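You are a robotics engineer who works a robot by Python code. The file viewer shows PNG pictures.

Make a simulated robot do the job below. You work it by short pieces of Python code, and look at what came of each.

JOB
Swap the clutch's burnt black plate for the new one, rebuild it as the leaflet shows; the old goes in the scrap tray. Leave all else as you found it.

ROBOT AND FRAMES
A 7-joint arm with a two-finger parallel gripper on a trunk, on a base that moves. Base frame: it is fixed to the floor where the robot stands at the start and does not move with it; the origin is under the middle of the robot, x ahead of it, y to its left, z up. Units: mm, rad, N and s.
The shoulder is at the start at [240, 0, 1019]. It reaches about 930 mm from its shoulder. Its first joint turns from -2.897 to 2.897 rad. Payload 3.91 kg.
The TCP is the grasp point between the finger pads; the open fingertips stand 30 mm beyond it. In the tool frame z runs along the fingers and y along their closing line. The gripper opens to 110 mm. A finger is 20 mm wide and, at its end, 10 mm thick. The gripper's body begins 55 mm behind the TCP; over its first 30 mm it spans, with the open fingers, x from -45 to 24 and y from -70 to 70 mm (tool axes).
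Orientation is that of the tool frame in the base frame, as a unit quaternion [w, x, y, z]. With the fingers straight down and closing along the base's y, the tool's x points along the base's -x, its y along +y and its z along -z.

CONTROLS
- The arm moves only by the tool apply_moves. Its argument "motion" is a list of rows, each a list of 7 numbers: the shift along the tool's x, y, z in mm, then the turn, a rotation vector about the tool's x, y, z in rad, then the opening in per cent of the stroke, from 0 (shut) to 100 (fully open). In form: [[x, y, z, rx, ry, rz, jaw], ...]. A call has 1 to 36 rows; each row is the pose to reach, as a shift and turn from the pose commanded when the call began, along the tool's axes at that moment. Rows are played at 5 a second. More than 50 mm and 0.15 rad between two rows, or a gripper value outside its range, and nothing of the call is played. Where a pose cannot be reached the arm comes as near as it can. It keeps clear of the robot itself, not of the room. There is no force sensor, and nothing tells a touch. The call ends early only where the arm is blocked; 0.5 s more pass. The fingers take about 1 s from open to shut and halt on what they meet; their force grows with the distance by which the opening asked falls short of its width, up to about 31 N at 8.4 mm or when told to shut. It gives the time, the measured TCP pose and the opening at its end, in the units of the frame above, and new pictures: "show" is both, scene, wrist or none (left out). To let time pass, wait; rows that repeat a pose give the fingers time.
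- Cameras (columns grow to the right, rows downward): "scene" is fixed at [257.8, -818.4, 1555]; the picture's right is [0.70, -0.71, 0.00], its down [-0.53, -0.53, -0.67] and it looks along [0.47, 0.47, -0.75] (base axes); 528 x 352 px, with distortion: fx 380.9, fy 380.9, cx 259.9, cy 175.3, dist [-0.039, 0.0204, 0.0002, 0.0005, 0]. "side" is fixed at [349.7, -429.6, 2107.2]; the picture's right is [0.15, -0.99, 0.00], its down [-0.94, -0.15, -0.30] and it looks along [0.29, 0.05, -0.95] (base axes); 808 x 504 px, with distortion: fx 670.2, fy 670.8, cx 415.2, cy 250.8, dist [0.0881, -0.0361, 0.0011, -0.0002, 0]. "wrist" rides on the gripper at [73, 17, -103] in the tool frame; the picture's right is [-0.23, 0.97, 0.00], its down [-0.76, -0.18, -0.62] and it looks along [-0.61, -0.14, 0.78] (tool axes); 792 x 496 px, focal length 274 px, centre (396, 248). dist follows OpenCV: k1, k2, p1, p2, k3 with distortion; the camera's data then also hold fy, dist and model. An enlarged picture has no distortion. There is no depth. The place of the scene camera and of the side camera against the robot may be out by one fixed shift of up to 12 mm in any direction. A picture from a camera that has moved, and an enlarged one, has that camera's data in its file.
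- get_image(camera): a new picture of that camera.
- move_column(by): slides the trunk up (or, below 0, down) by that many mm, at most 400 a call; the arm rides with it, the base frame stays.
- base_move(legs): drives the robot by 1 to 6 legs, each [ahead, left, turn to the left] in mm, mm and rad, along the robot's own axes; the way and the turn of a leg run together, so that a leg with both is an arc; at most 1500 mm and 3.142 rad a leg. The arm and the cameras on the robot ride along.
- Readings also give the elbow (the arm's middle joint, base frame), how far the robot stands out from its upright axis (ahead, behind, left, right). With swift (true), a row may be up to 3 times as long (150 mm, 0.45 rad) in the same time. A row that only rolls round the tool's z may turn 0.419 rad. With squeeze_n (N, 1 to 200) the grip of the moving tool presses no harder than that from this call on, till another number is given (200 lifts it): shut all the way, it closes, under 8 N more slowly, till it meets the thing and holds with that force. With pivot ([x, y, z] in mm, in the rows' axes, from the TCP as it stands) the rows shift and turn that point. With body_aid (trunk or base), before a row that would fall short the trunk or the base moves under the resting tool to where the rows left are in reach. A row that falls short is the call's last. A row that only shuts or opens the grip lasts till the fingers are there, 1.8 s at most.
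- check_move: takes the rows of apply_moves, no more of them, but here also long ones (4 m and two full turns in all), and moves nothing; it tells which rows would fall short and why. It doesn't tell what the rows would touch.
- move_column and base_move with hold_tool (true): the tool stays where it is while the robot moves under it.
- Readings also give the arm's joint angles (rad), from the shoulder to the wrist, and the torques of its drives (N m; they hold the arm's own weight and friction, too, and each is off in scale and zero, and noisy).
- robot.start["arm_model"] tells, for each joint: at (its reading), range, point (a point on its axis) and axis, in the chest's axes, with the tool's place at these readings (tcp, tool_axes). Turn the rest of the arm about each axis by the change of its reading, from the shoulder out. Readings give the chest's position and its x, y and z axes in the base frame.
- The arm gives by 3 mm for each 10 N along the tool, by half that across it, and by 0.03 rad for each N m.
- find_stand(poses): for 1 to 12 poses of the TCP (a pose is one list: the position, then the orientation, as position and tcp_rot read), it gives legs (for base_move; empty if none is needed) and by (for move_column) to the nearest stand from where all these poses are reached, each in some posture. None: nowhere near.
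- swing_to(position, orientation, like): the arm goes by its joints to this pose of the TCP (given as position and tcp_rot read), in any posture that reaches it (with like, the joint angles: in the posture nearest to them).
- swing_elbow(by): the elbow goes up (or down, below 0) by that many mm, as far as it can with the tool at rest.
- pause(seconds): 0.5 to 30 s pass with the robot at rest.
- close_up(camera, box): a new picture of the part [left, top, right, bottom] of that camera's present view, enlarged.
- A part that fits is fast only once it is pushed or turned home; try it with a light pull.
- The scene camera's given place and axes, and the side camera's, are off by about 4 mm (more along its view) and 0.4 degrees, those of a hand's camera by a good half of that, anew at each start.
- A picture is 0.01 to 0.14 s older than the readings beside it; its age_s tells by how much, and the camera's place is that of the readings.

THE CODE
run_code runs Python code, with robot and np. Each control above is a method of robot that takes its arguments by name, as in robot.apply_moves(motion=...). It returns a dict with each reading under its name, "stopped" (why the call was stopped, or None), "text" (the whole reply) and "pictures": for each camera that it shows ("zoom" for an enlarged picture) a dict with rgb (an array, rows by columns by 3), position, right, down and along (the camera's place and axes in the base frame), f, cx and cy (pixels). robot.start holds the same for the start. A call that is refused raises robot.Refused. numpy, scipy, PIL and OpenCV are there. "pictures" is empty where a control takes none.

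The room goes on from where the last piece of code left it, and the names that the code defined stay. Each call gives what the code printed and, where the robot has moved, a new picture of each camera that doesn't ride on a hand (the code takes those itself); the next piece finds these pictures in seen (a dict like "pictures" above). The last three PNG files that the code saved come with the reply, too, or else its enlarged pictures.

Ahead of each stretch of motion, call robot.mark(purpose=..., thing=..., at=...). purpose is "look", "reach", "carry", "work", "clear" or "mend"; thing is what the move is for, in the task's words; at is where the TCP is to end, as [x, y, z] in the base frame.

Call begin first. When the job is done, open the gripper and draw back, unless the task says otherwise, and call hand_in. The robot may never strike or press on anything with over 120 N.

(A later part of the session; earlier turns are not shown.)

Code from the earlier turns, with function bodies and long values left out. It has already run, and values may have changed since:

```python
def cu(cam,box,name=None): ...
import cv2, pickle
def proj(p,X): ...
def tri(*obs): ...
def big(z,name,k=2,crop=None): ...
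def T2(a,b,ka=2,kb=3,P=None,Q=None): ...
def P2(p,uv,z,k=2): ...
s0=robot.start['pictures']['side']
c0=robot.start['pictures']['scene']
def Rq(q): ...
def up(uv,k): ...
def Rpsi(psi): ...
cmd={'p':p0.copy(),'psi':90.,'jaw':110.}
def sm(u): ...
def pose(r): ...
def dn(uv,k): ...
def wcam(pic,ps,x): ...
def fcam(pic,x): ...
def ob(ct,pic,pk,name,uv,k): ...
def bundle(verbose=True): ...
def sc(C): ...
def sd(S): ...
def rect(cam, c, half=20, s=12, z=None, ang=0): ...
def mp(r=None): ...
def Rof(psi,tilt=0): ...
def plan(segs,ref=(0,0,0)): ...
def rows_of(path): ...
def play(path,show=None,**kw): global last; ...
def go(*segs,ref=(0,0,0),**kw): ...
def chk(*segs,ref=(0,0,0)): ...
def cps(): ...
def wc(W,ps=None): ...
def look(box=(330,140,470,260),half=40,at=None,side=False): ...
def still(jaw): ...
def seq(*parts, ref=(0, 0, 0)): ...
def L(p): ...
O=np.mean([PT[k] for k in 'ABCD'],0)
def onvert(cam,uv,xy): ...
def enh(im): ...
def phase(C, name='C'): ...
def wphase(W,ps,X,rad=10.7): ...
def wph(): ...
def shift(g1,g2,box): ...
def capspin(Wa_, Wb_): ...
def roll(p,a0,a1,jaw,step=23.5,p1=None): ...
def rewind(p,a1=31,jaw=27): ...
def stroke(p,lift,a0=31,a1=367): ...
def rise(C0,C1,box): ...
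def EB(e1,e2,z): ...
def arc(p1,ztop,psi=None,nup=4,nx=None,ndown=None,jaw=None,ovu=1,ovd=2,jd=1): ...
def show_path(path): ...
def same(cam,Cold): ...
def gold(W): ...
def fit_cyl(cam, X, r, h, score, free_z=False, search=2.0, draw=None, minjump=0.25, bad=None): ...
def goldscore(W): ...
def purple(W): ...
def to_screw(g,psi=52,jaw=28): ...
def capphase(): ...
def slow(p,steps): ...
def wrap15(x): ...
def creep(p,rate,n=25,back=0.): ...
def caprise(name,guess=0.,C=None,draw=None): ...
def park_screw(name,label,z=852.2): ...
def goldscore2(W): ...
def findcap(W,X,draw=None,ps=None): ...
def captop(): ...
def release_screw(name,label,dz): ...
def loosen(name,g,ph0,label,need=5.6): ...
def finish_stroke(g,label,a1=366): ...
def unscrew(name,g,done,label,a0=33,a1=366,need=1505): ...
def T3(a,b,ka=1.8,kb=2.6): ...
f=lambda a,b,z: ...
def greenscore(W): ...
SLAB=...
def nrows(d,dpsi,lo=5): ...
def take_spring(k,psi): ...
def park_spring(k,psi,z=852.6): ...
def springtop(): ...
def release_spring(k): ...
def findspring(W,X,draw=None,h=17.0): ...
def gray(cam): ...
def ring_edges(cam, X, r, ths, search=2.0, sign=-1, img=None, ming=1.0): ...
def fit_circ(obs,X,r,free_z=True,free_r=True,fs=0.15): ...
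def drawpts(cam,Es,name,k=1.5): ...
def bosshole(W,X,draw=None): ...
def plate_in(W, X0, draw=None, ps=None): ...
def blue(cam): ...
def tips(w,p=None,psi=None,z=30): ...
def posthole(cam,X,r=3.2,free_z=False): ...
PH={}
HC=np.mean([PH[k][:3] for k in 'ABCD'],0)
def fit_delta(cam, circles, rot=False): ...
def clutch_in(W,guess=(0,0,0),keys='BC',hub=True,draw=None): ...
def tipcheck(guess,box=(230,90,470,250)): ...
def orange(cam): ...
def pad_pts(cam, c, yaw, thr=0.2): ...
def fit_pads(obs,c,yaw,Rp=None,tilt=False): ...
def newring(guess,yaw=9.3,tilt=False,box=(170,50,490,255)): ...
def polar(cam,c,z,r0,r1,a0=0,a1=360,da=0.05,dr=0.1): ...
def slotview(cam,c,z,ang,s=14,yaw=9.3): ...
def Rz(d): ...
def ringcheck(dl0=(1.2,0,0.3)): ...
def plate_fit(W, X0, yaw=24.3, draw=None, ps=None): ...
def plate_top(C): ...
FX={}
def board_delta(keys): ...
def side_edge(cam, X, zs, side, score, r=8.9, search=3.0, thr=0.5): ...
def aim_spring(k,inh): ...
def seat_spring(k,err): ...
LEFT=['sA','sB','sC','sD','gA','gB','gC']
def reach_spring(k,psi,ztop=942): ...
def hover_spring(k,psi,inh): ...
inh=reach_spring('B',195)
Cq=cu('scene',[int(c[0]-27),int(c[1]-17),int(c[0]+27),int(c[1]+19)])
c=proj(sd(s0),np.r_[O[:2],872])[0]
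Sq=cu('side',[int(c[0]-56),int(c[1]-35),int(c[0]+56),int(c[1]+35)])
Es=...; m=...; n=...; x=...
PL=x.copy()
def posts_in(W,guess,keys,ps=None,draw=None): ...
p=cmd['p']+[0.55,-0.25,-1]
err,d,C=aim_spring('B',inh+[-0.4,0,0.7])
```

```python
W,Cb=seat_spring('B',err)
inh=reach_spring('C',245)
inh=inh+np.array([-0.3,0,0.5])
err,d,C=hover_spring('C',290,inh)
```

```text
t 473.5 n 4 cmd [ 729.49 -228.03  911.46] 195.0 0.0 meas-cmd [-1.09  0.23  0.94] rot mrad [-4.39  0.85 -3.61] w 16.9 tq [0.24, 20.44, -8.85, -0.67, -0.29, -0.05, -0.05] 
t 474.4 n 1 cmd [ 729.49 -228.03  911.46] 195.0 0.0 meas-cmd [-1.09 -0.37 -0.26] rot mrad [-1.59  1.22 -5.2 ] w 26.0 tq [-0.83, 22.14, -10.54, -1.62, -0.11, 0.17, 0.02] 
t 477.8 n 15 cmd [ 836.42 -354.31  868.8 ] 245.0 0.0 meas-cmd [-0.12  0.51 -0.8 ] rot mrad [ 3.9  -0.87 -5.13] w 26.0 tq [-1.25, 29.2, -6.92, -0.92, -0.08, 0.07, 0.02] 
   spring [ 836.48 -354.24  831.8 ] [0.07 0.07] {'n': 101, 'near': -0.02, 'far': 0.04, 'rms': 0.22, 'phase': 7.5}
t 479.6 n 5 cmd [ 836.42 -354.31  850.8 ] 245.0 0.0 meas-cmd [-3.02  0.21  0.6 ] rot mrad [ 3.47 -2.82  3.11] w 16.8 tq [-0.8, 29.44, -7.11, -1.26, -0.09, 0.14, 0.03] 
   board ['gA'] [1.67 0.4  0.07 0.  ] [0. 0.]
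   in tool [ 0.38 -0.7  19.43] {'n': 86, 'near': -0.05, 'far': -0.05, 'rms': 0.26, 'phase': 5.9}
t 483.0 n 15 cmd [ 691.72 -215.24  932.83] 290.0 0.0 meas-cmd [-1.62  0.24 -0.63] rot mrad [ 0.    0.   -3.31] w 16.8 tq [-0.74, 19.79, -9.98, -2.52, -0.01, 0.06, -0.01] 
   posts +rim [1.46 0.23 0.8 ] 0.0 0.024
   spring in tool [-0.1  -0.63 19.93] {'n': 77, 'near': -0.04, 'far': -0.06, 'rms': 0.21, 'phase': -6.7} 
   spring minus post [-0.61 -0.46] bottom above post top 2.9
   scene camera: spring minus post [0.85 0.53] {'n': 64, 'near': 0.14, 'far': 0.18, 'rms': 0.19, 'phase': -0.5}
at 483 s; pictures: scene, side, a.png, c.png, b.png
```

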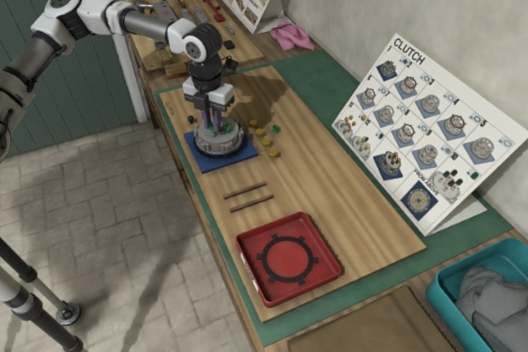

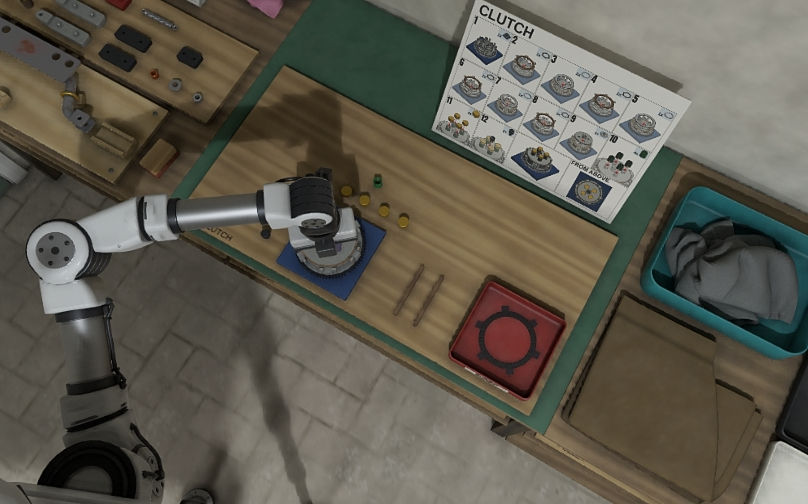

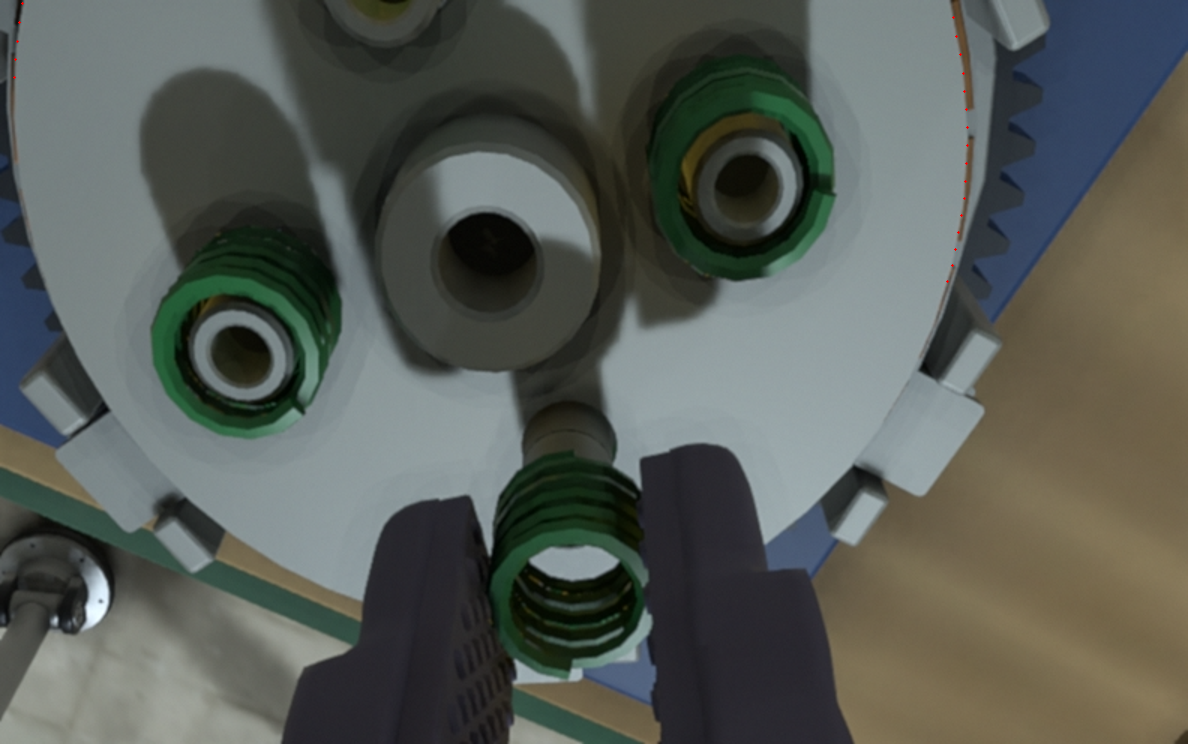

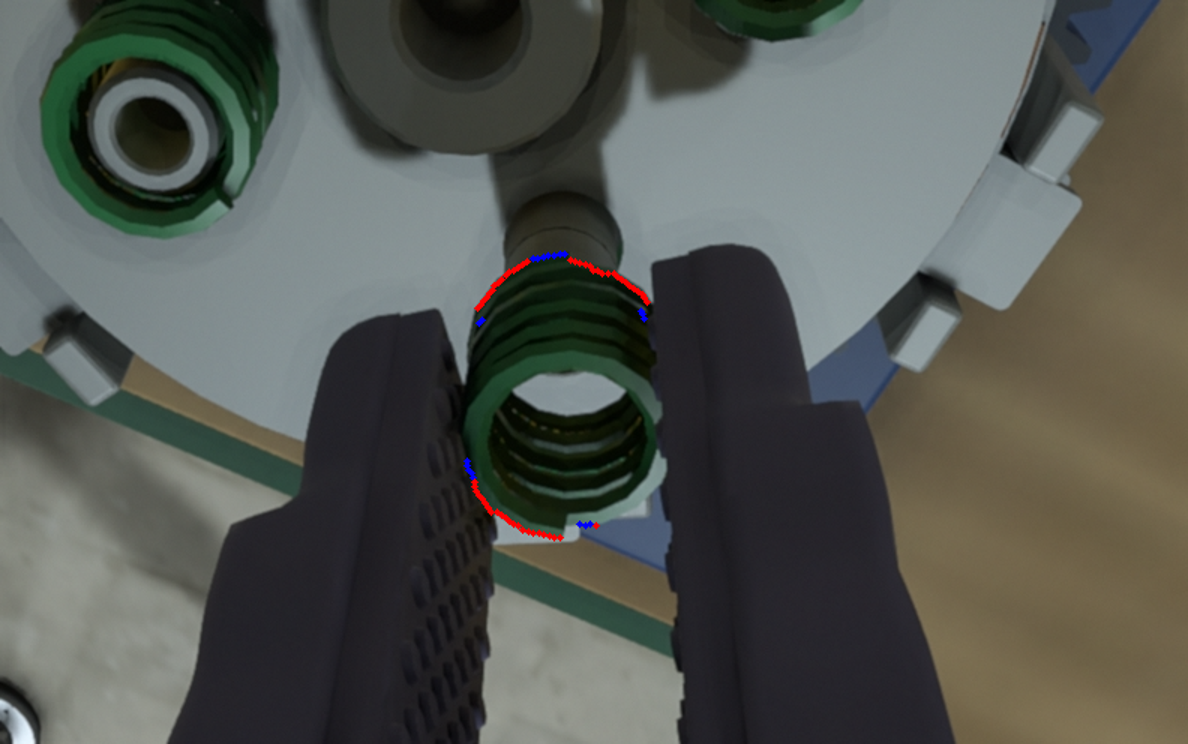

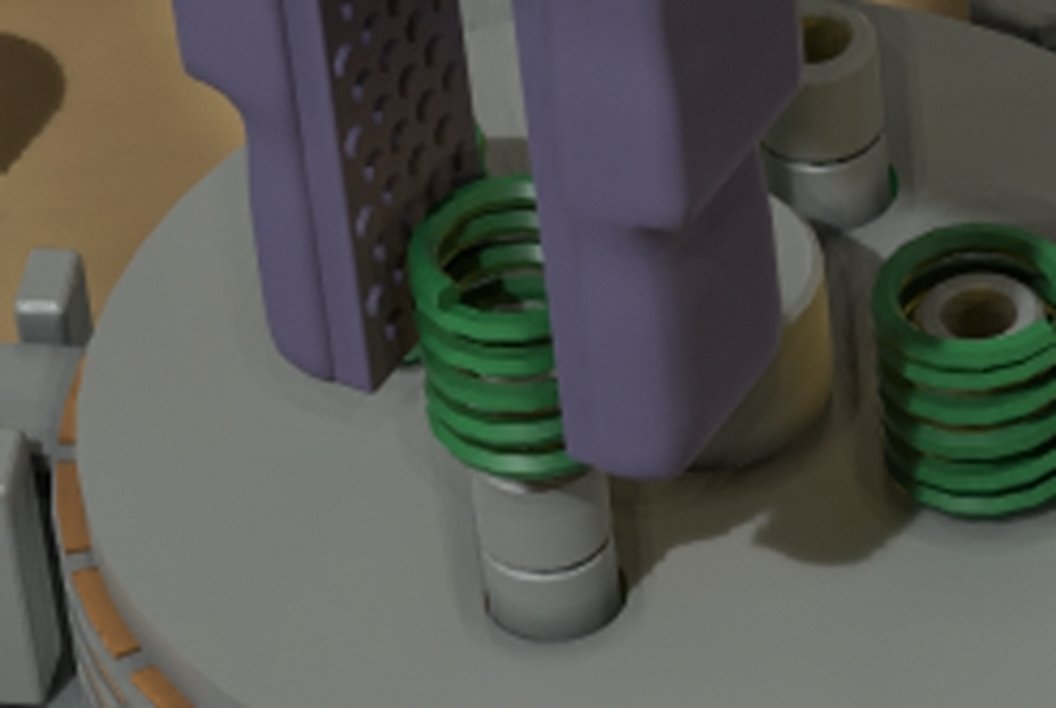

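```python
def posthole(cam,X,r=3.29,free_z=False):
    img=np.log(gray(cam)+10)*100; best=None
    # start from the best-scoring centre nearby
    th=np.radians(np.arange(0,360,15.)); u=np.stack([np.cos(th),np.sin(th),0*th],1); g=np.arange(-2,2.01,0.2); G=np.stack(np.meshgrid(g,g),-1).reshape(-1,2); G=np.c_[G,np.zeros(len(G))]
    def samp(rr):
        uv=proj(cam,(np.array(X)+G[:,None,:]+rr*u[None]).reshape(-1,3)).reshape(len(G),-1,2).astype(np.float32); return cv2.remap(img,uv[...,0],uv[...,1],cv2.INTER_LINEAR)
    sc_=np.clip(samp(r+0.25)-samp(r-0.25),-20,20).mean(1); y=np.r_[np.array(X)+G[sc_.argmax()],r]
    for it in range(2):
        E,_=ring_edges(cam,y[:3],y[3],np.arange(0,360,8.),search=0.4,sign=1,ming=10,img=img)
        y,m,n=fit_circ([(cam,E)],y[:3],y[3],free_z=free_z,fs=0.08)
    return y,E,m,n
def aim_spring(k,inh,box=(290,70,530,235)):
    W=cu('wrist',list(box)); d,a=posts_in(W,np.array([1.0,-0.1,0.7]),[q for q in 'ABCD' if q!=k],draw='a.png')
    Wz=cu('wrist',[330,140,470,260]); X,info=findspring(Wz,cmd['p']+Rof(cmd['psi'])@inh,draw='c.png')
    post=HC+Rz(a)@(PH[k][:3]-HC)+d; err=X-post
    c=proj(sc(c0),X+[0,0,-12])[0]; C=cu('scene',[int(c[0]-15),int(c[1]-10),int(c[0]+15),int(c[1]+10)]); big(C,'b.png',2)
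    print('   spring in tool',Rof(cmd['psi']).T@(X-cmd['p']),info,'\n   spring minus post',err[:2],'bottom above post top %.1f'%(err[2]-17.6))
    try:
        Xc,ic=fit_cyl(sc(C),X-d,8.8,17,greenscore(C),bad=purple(C)); print('   scene camera: spring minus post',(Xc-PH[k][:3])[:2],ic)
        cw=dict(wc(Wz)); uv=proj(cw,X)[0]; cw['position']=cw['position']-(post-PH[k][:3])
        T,e=tri((cw,*uv),(sc(C),*proj(sc(C),Xc)[0])); et=T-PH[k][:3]; print('   both: spring minus post',et[:2],'above %.1f'%(et[2]-17.6),e,'in tool',Rof(cmd['psi']).T@(et+post-cmd['p']))
    except Exception as e: print('   no scene fit'); et=err
    return err,d,et
err,d,et=aim_spring('C',inh)
```

```text
posts AB [1.34 0.22 0.24] 0.06 0.088
   spring in tool [-0.11 -0.58 19.93] {'n': 77, 'near': -0.01, 'far': -0.03, 'rms': 0.2, 'phase': -7.0} 
   spring minus post [-0.49 -0.48] bottom above post top 3.4
   scene camera: spring minus post [0.49 0.01] {'n': 65, 'near': 0.14, 'far': 0.22, 'rms': 0.19, 'phase': 2.0}
   both: spring minus post [-0.03 -0.52] above 4.1 [0.11, 0.11] in tool [ 0.31 -0.38 19.29]
at 483 s; pictures: a.png, c.png, b.png
```

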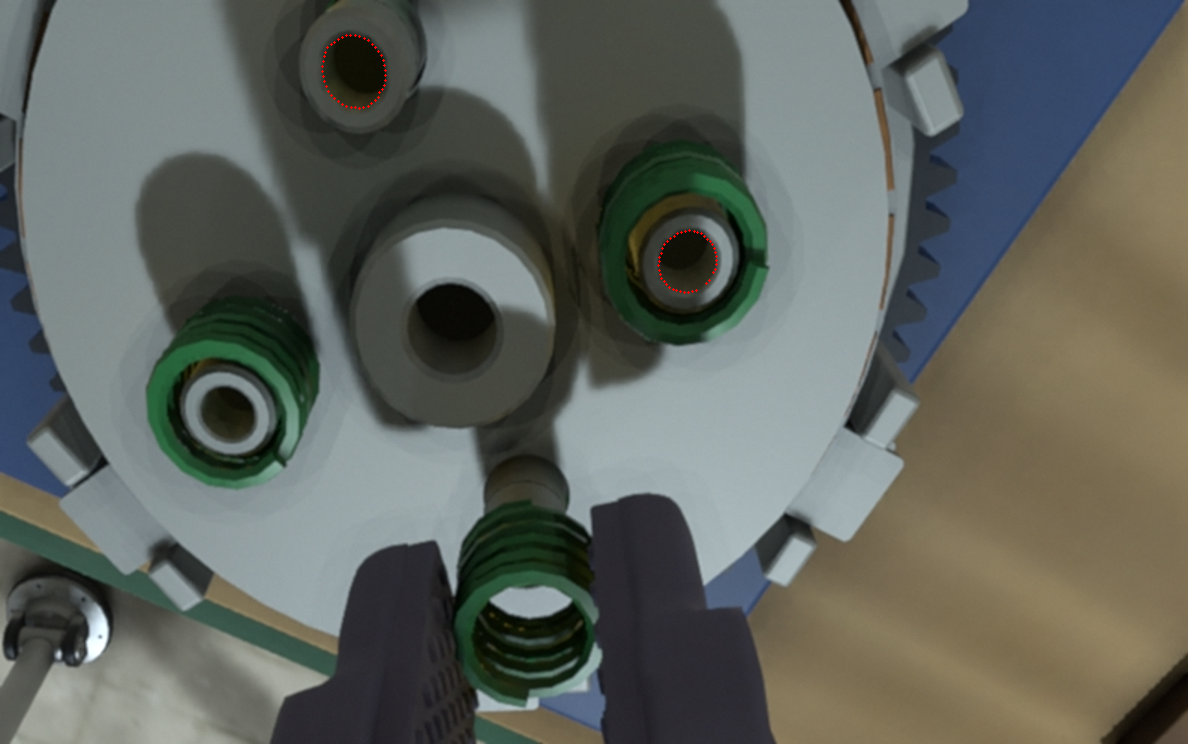

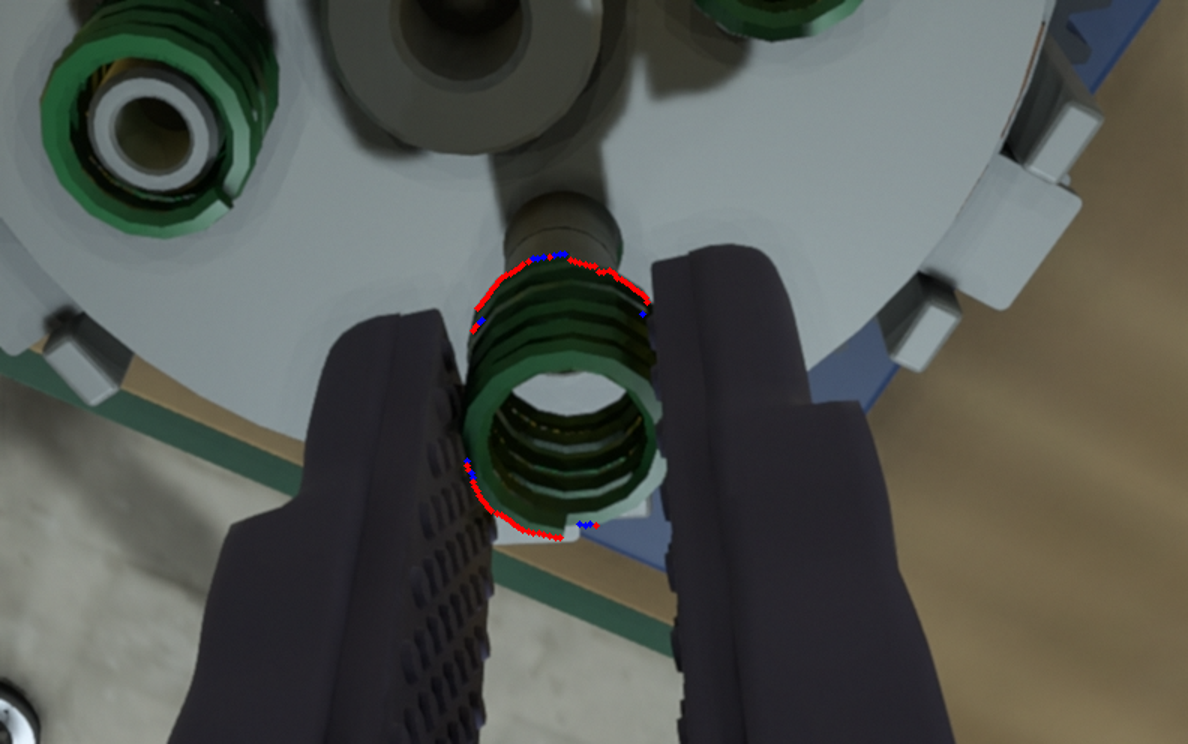

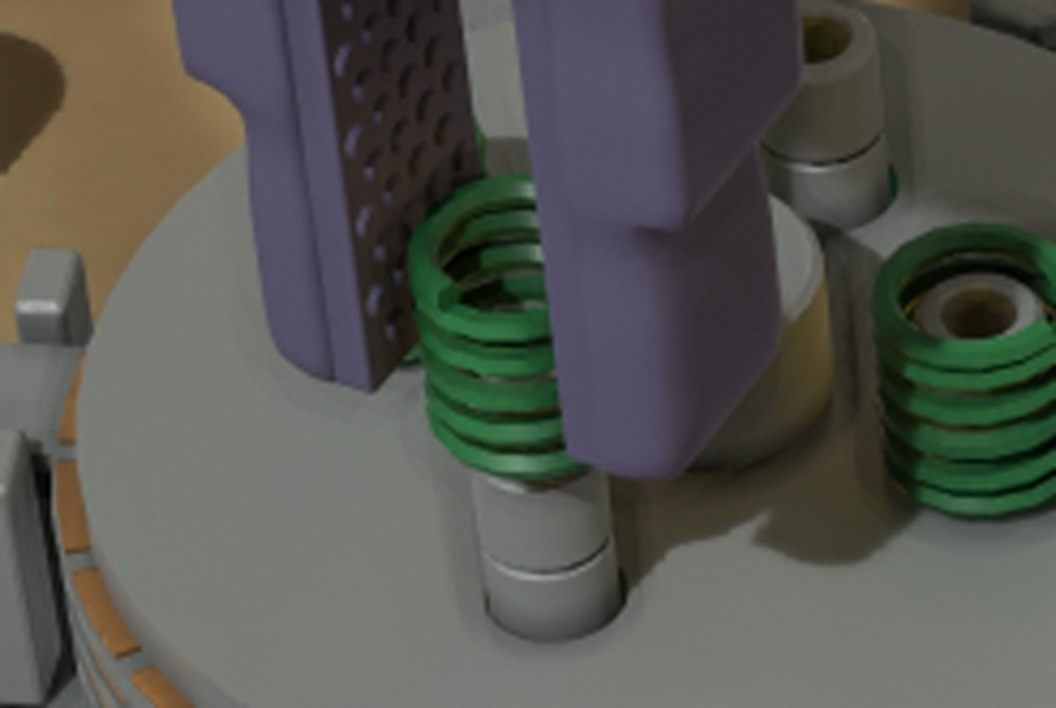

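```python
inh=np.array([0.3,-0.3,19.3])
p=cmd['p']+[0.0,0.5,-1.5]
go(dict(p=p,n=2),dict(p=p+[0,0,-6],n=4,ov=1))
err,d,et=aim_spring('C',inh)
```

```text
t 484.2 n 5 cmd [ 691.72 -214.74  925.33] 290.0 0.0 meas-cmd [-1.22  0.84  0.47] rot mrad [ 1.97  0.35 -3.31] w 16.8 tq [-0.39, 20.06, -10.05, -2.49, 0.0, 0.07, -0.02] 
   posts ABD [0.93 0.01 0.8 ] 0.26 0.086
   spring in tool [ 0.17 -0.48 19.3 ] {'n': 71, 'near': 0.0, 'far': -0.1, 'rms': 0.18, 'phase': -6.0} 
   spring minus post [0.18 0.31] bottom above post top -4.0
   scene camera: spring minus post [0.98 0.44] {'n': 64, 'near': 0.13, 'far': 0.22, 'rms': 0.18, 'phase': -0.5}
   both: spring minus post [0.58 0.2 ] above -3.6 [0.19, 0.19] in tool [ 0.51 -0.24 18.88]
at 484 s; pictures: scene, side, a.png, c.png, b.png
```

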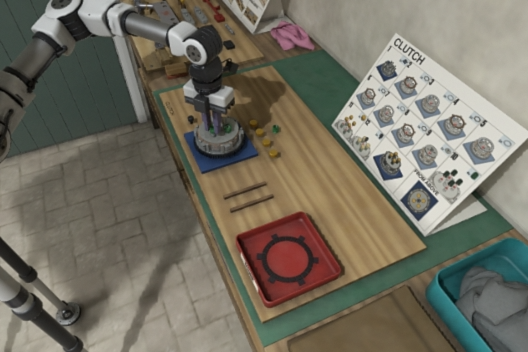

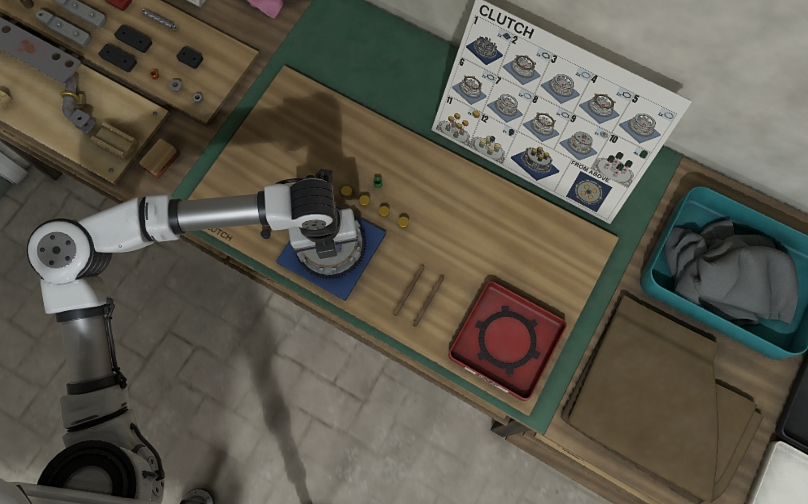

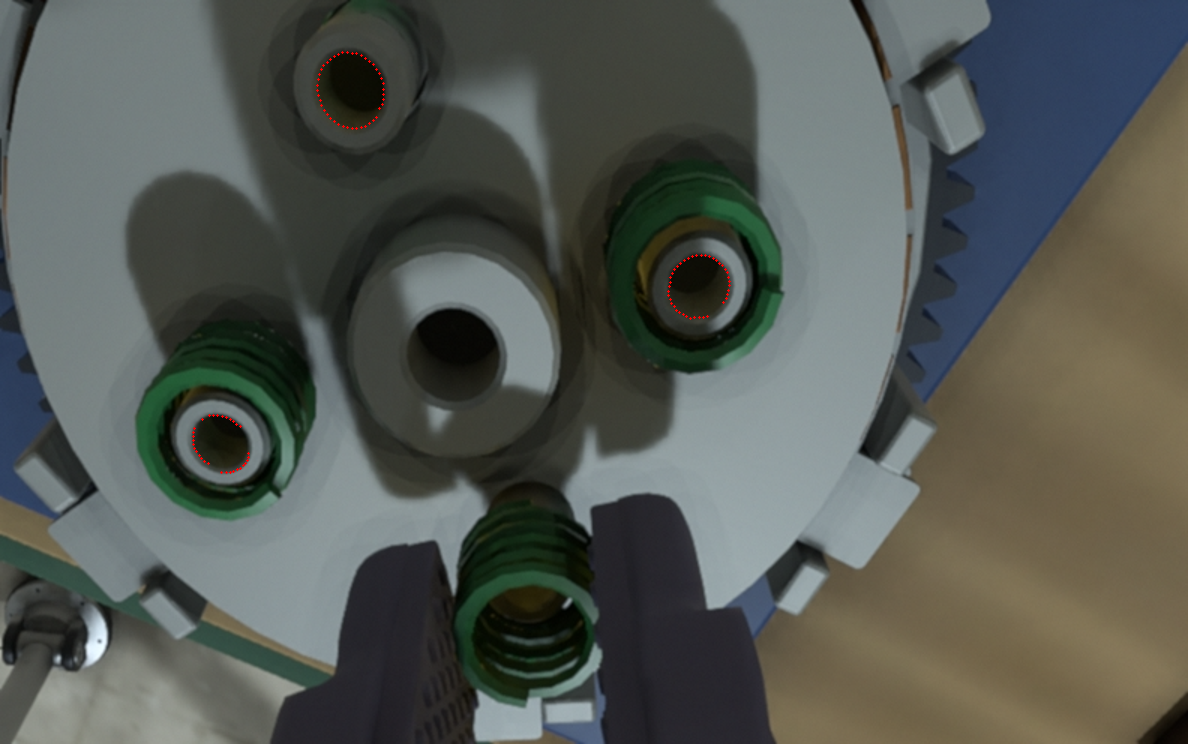

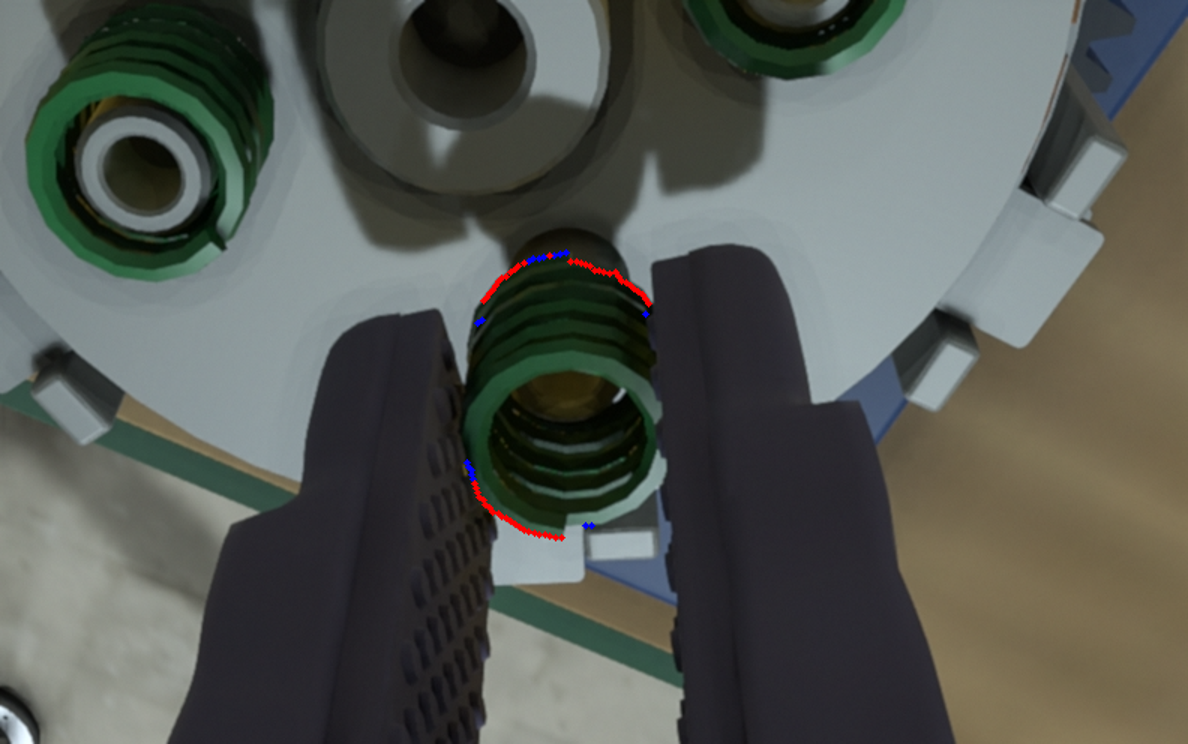

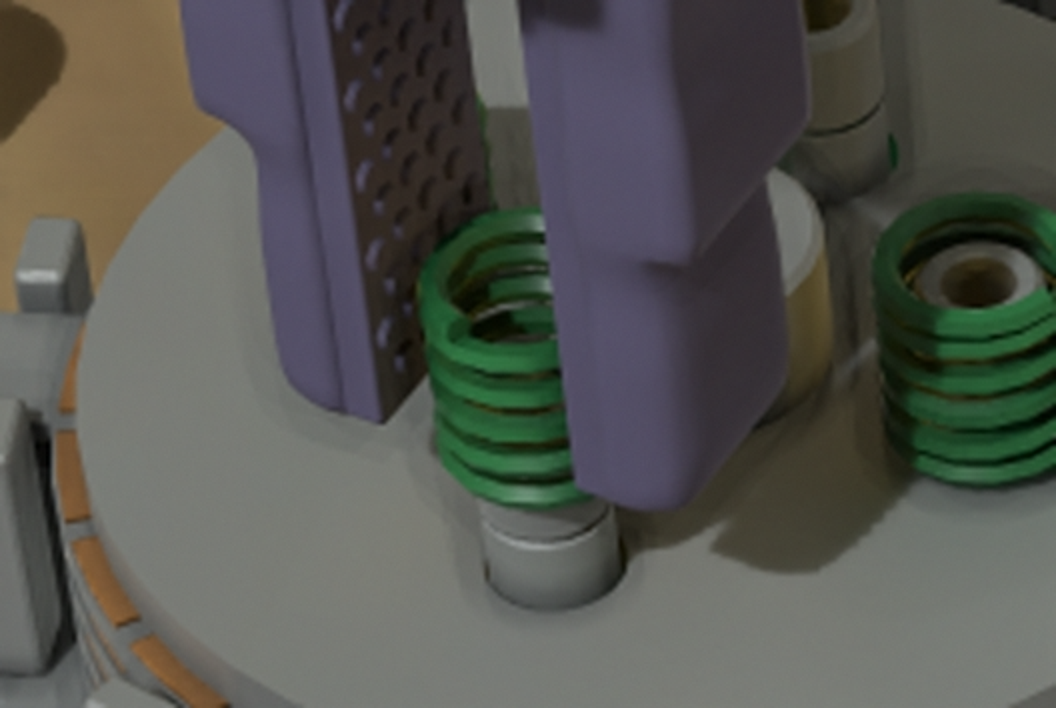

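```python
W,Cb=seat_spring('C',(err+et)/2+[0,0,0.3])
inh=reach_spring('A',295)
inh=np.array([inh[0],0,inh[2]])
if abs(inh[2]-18.3)>0.9:
    z=float(np.clip(inh[2],17.4,19.2)); inh=np.array([inh[0]+0.55*(inh[2]-z),0,z])
err,d,et=hover_spring('A',300,inh)
```

```text
t 485.4 n 4 cmd [ 691.61 -214.81  912.19] 290.0 0.0 meas-cmd [-0.31 -0.49  0.61] rot mrad [ 0.    0.   -3.31] w 16.4 tq [-0.75, 20.2, -9.4, -2.08, 0.01, 0.1, -0.04] 
t 486.1 n 1 cmd [ 691.61 -214.81  912.19] 290.0 0.0 meas-cmd [-1.31  1.21 -1.19] rot mrad [ 0.    0.   -3.31] w 25.5 tq [-0.62, 19.88, -10.17, -2.96, -0.11, 0.24, 0.05] 
t 489.1 n 13 cmd [ 867.01 -270.2   868.8 ] 295.0 0.0 meas-cmd [-0.21  1.5   1.4 ] rot mrad [-1.3   5.86  1.22] w 25.5 tq [-1.3, 28.79, -7.53, -1.49, -0.04, 0.05, -0.03] 
   spring [ 867.34 -270.79  831.8 ] [ 0.33 -0.6 ] {'n': 75, 'near': -0.03, 'far': 0.07, 'rms': 0.18, 'phase': 1.1}
t 490.9 n 5 cmd [ 867.01 -270.2   850.8 ] 295.0 0.0 meas-cmd [-1.71 -0.4   1.6 ] rot mrad [-1.3   5.86  1.22] w 17.1 tq [-0.79, 28.88, -7.59, -1.8, -0.06, 0.15, 0.02] 
   board ['sD'] [ 0.39  0.03 -0.32  0.  ] [0. 0.]
   in tool [ 1.11 -0.1  19.82] {'n': 66, 'near': -0.04, 'far': -0.17, 'rms': 0.16, 'phase': 2.0}
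t 493.4 n 12 cmd [ 741.2  -191.81  932.1 ] 300.0 0.0 meas-cmd [-1.    0.91  1.7 ] rot mrad [-3.49  5.28 -1.62] w 17.1 tq [-1.06, 21.32, -10.0, -2.29, -0.05, 0.06, 0.08] 
   posts +rim [ 1.56  0.43 -0.47] 0.0 0.041
   spring in tool [ 1.13 -0.07 19.2 ] {'n': 65, 'near': -0.03, 'far': -0.05, 'rms': 0.2, 'phase': -0.7} 
   spring minus post [-0.87 -0.64] bottom above post top 4.3
   scene camera: spring minus post [-0.86 -0.68] {'n': 79, 'near': 0.04, 'far': 0.1, 'rms': 0.15, 'phase': -3.2}
   both: spring minus post [-0.88 -0.65] above 4.3 [0.02, 0.02] in tool [ 1.11 -0.06 19.24]
at 493 s; pictures: scene, side, a.png, c.png, b.png
```

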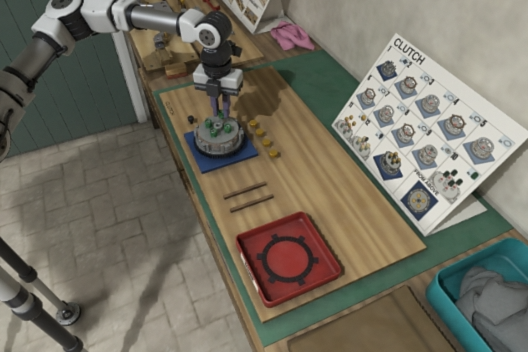

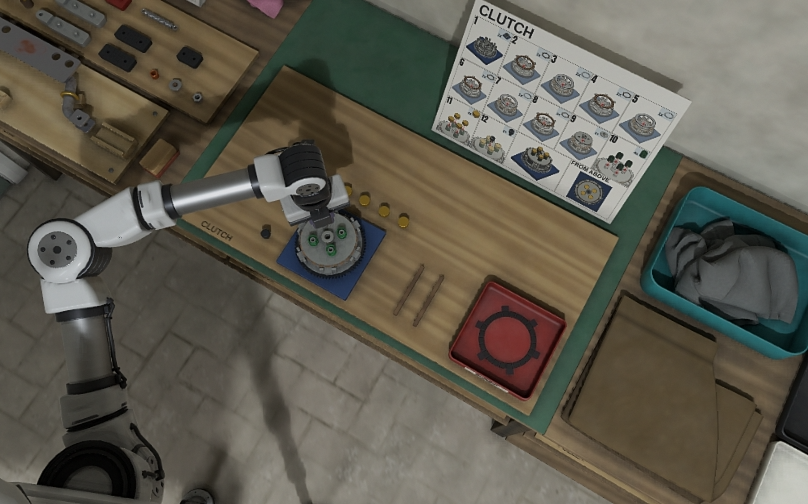

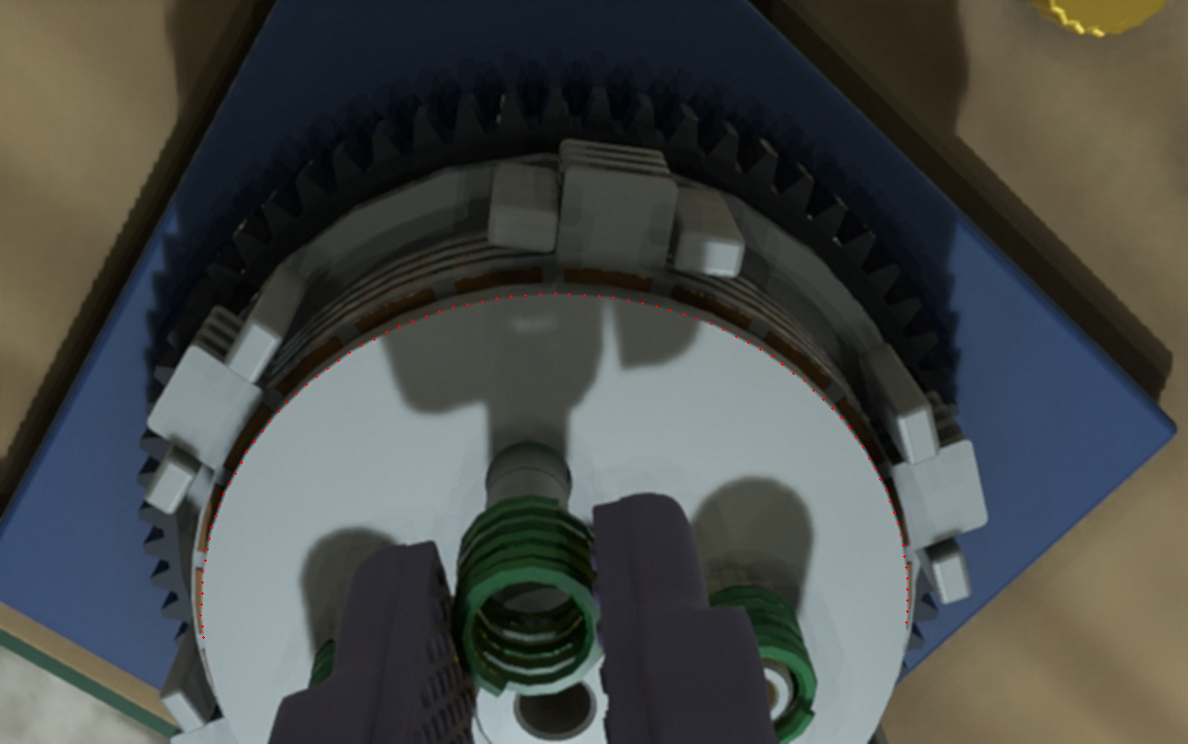

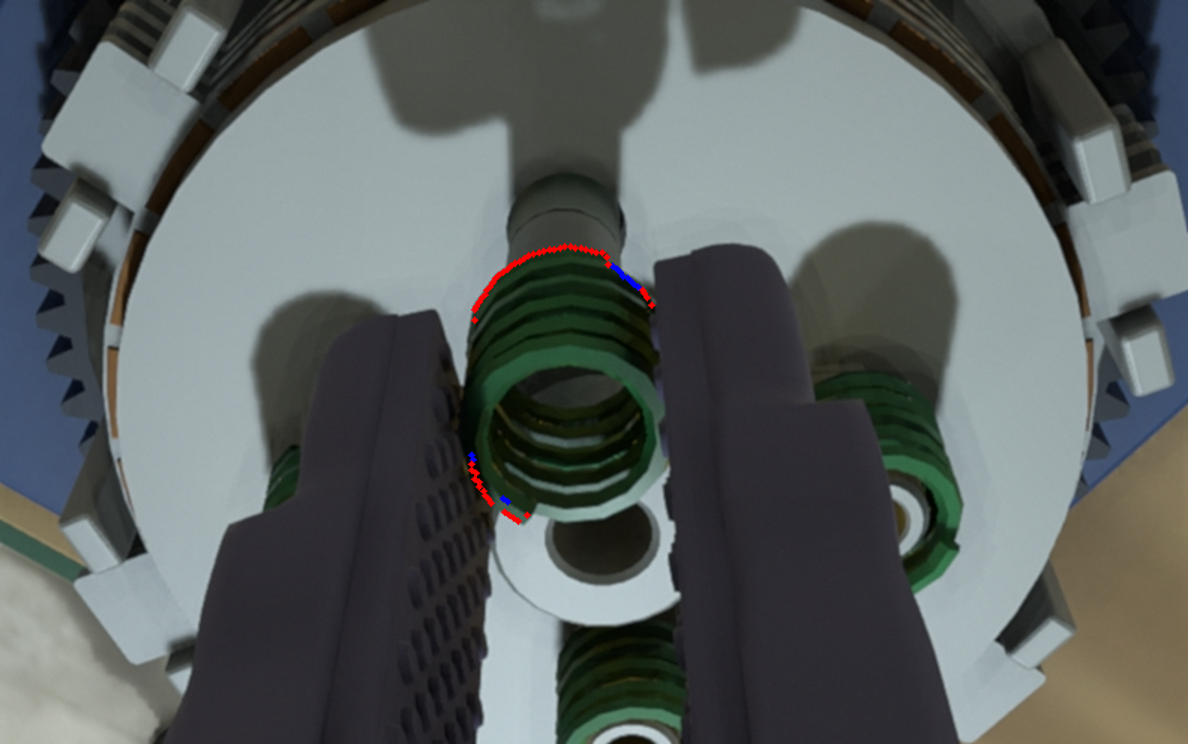

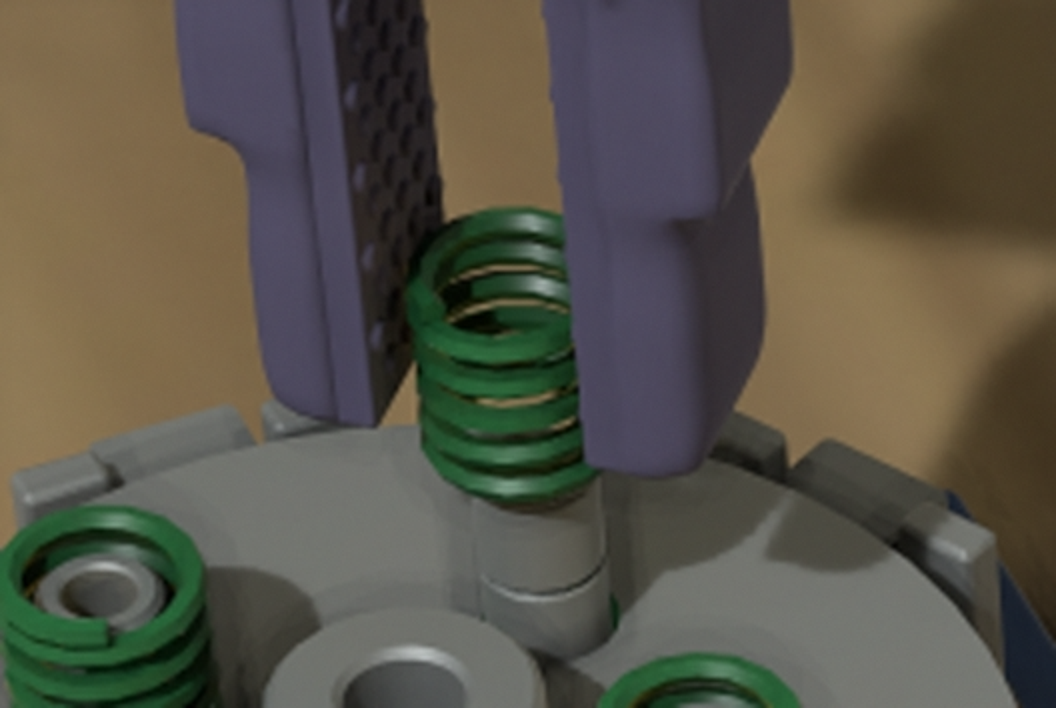

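```python
inh=np.array([1.12,-0.06,19.2])
p=cmd['p']+[0.6,0.45,-1.5]
go(dict(p=p,n=2),dict(p=p+[0,0,-6],n=4,ov=1))
err,d,et=aim_spring('A',inh)
```

```text
t 494.7 n 5 cmd [ 741.8  -191.36  924.6 ] 300.0 0.0 meas-cmd [-1.5  -0.14  1.3 ] rot mrad [-2.97  3.35 -1.62] w 17.1 tq [-0.71, 21.12, -9.97, -2.31, -0.06, 0.09, -0.02] 
   posts +rim [1.88 0.65 0.05] 0.0 0.027
   spring in tool [ 1.23  0.02 19.2 ] {'n': 64, 'near': -0.02, 'far': -0.17, 'rms': 0.15, 'phase': -5.1} 
   spring minus post [-0.46 -0.43] bottom above post top -3.7
   scene camera: spring minus post [-0.63 -0.56] {'n': 80, 'near': 0.04, 'far': -0.03, 'rms': 0.2, 'phase': -3.3}
   both: spring minus post [-0.55 -0.45] above -3.9 [0.01, 0.01] in tool [ 1.14 -0.01 19.35]
at 495 s; pictures: scene, side, a.png, c.png, b.png
```

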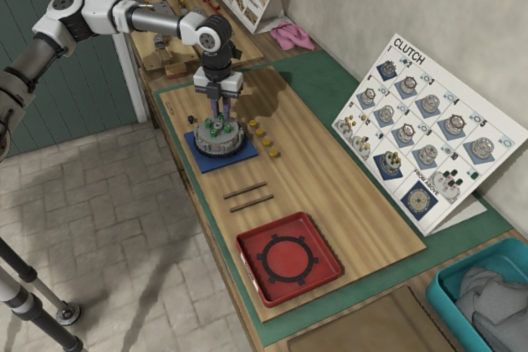

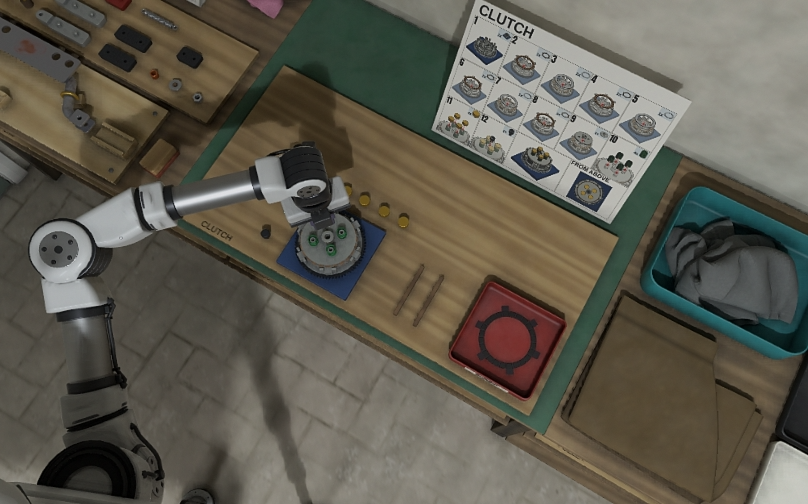

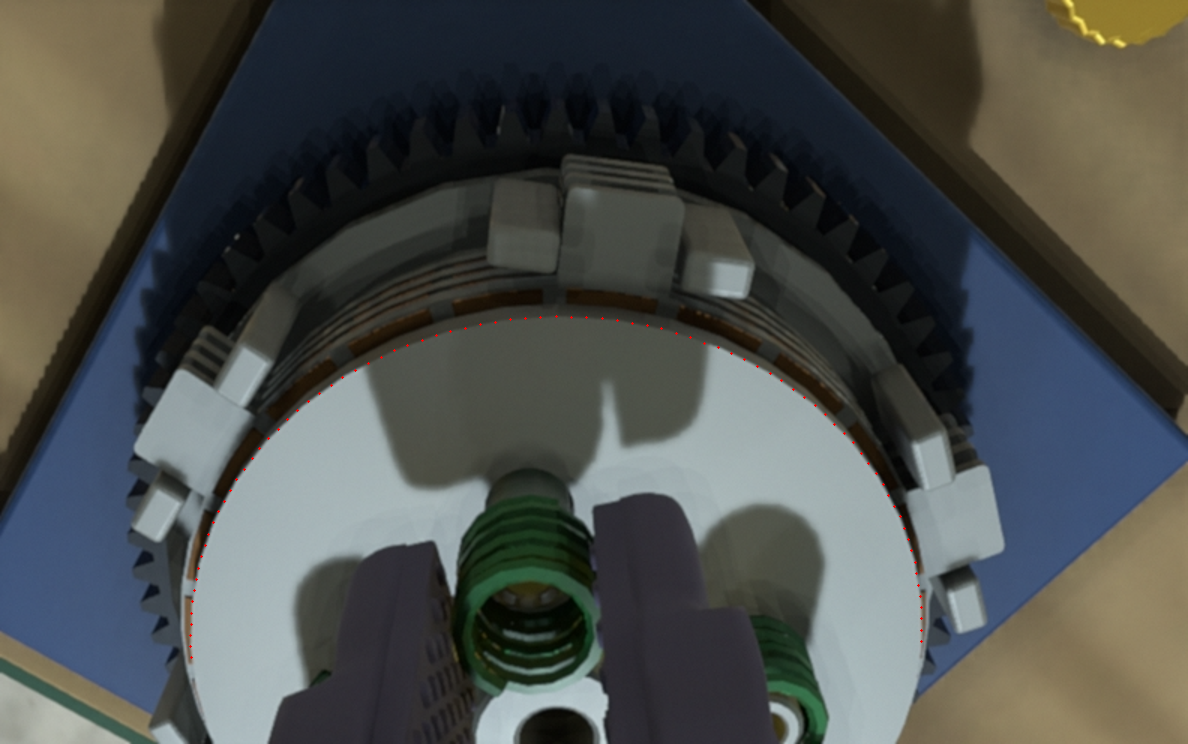

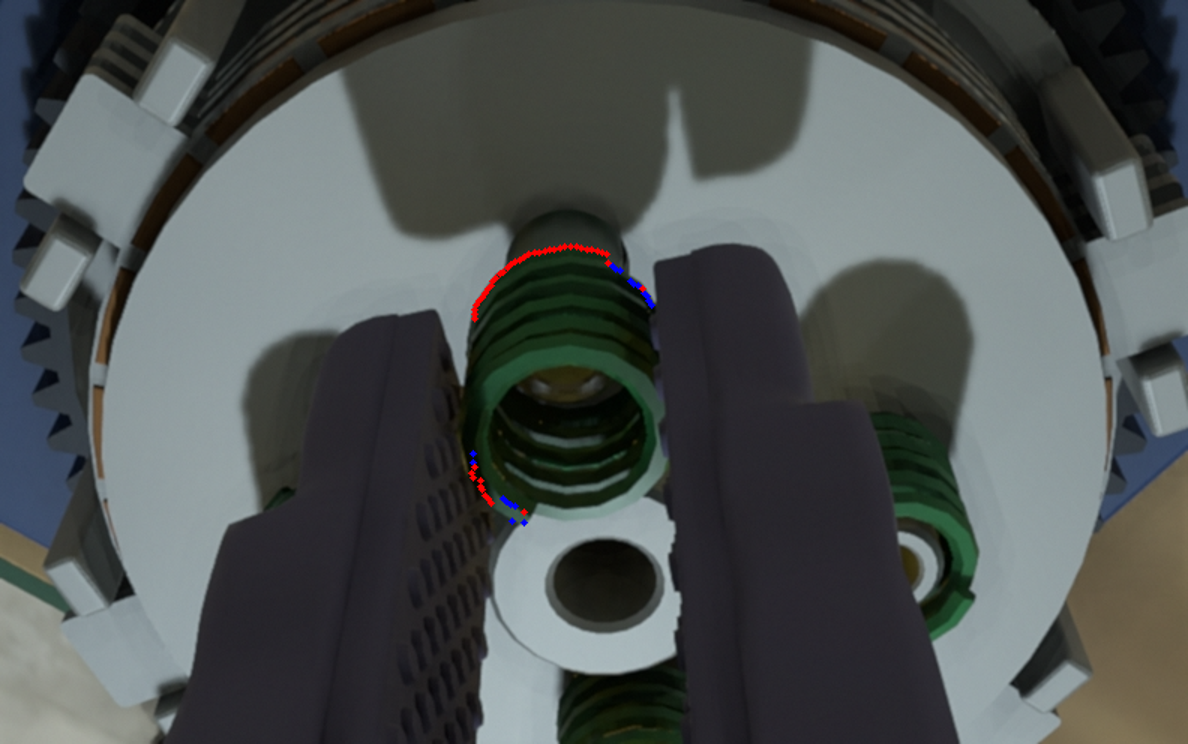

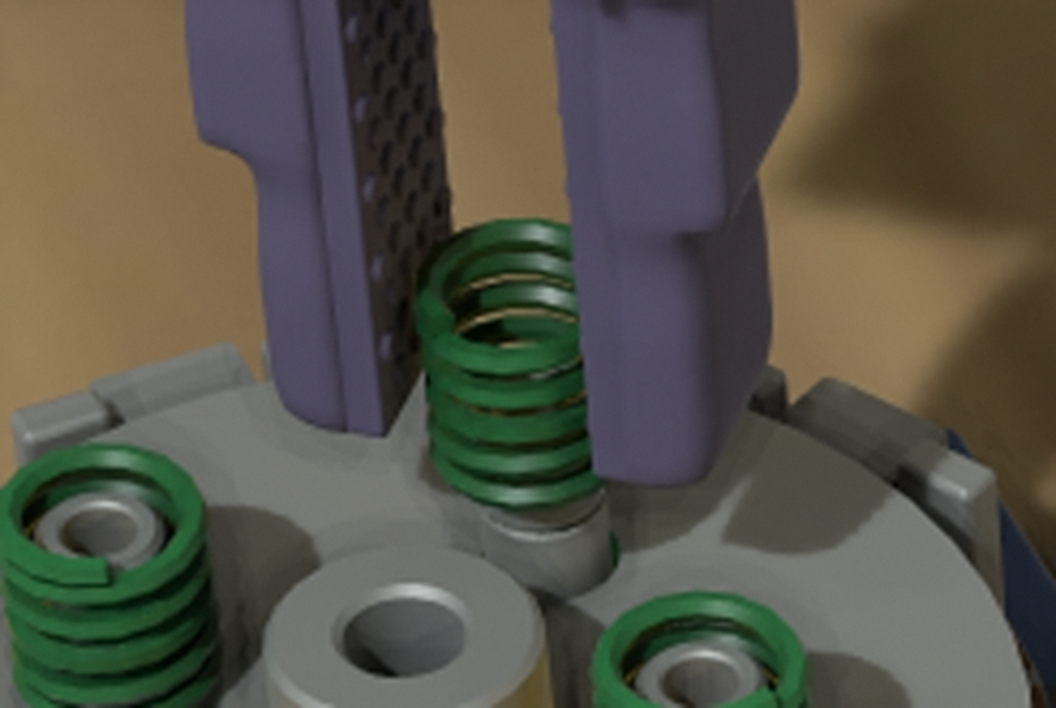

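```python
W,Cb=seat_spring('A',(err+et)/2+[0,0,0.2])
KLAB={'A':'gold thumb screw (far one)','B':'gold thumb screw (right one)','C':'gold thumb screw (near one)','D':'gold thumb screw (left one)'}
def reach_screw(k,psi=353,path=None,**kw):
    g=FX['s'+k]+[0.6,-0.1,0]; g[2]=852.0
    robot.mark(purpose='reach',thing=KLAB[k],at=L(g))
    nx=nrows(np.linalg.norm((g-cmd['p'])[:2]),psi-cmd['psi'])
    play(path(g) if path else plan(arc(g+[0,0,15],942,psi=psi,nx=nx,ndown=5,ovd=3,jaw=30,jd=1)),**kw)
    W=cu('wrist',[330,110,470,230]); X,info=findcap(W,np.r_[g[:2],831.6],draw='a.png'); print('   screw',X,X[:2]-g[:2],info)
    assert info['n']>70 and info['rms']<0.4 and np.linalg.norm(X[:2]-g[:2])<2.6
    g[:2]+=0.4*(X[:2]-g[:2])
    play(seq([dict(p=g,n=4)],0))
    assert 19<last['gripper_width']<22
    X,W,C=captop(); big(W,'a.png',1.5)
    return Rof(cmd['psi']).T@(X-cmd['p'])
inh=reach_screw('A'); print(inh)
c=proj(sc(c0),np.r_[O[:2],880])[0]; C=cu('scene',[int(c[0]-27),int(c[1]-17),int(c[0]+27),int(c[1]+19)]); big(C,'b.png',2)
```

```text
t 495.7 n 4 cmd [ 741.95 -191.23  911.58] 300.0 0.0 meas-cmd [-0.75  0.43  1.12] rot mrad [-3.49  5.28 -3.55] w 17.1 tq [-1.32, 20.11, -7.95, -1.72, -0.07, 0.27, -0.06] 
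t 496.4 n 1 cmd [ 741.95 -191.23  911.58] 300.0 0.0 meas-cmd [-1.45 -0.27 -0.08] rot mrad [-4.9   2.83 -1.62] w 26.3 tq [-0.82, 22.23, -10.34, -2.38, -0.09, 0.17, 0.02] 
t 500.0 n 15 cmd [ 822.47 -251.16  867.  ] 353.0 0.0 meas-cmd [-0.67 -0.14 -0.2 ] rot mrad [-1.15  4.32 -3.81] w 30.4 tq [-0.98, 25.66, -8.9, -2.87, -0.07, 0.1, 0.06] 
   screw [ 822.52 -251.15  831.6 ] [0.05 0.  ] {'n': 104, 'near': -0.08, 'far': -0.05, 'rms': 0.1, 'phase': 1.6}
t 501.8 n 5 cmd [ 822.49 -251.15  852.  ] 353.0 0.0 meas-cmd [-0.99  0.25  0.6 ] rot mrad [ 0.35  5.65 -0.99] w 20.5 tq [-0.67, 26.26, -9.06, -2.65, -0.06, 0.17, 0.02] 
   top [ 822.   -250.91  830.89] [0.46, 0.46] in hand [ -0.48   0.24 -21.11] 98 59 0.22
[ 0.18 -0.51 21.11]
at 502 s; pictures: scene, side, c.png, a.png, b.png
```

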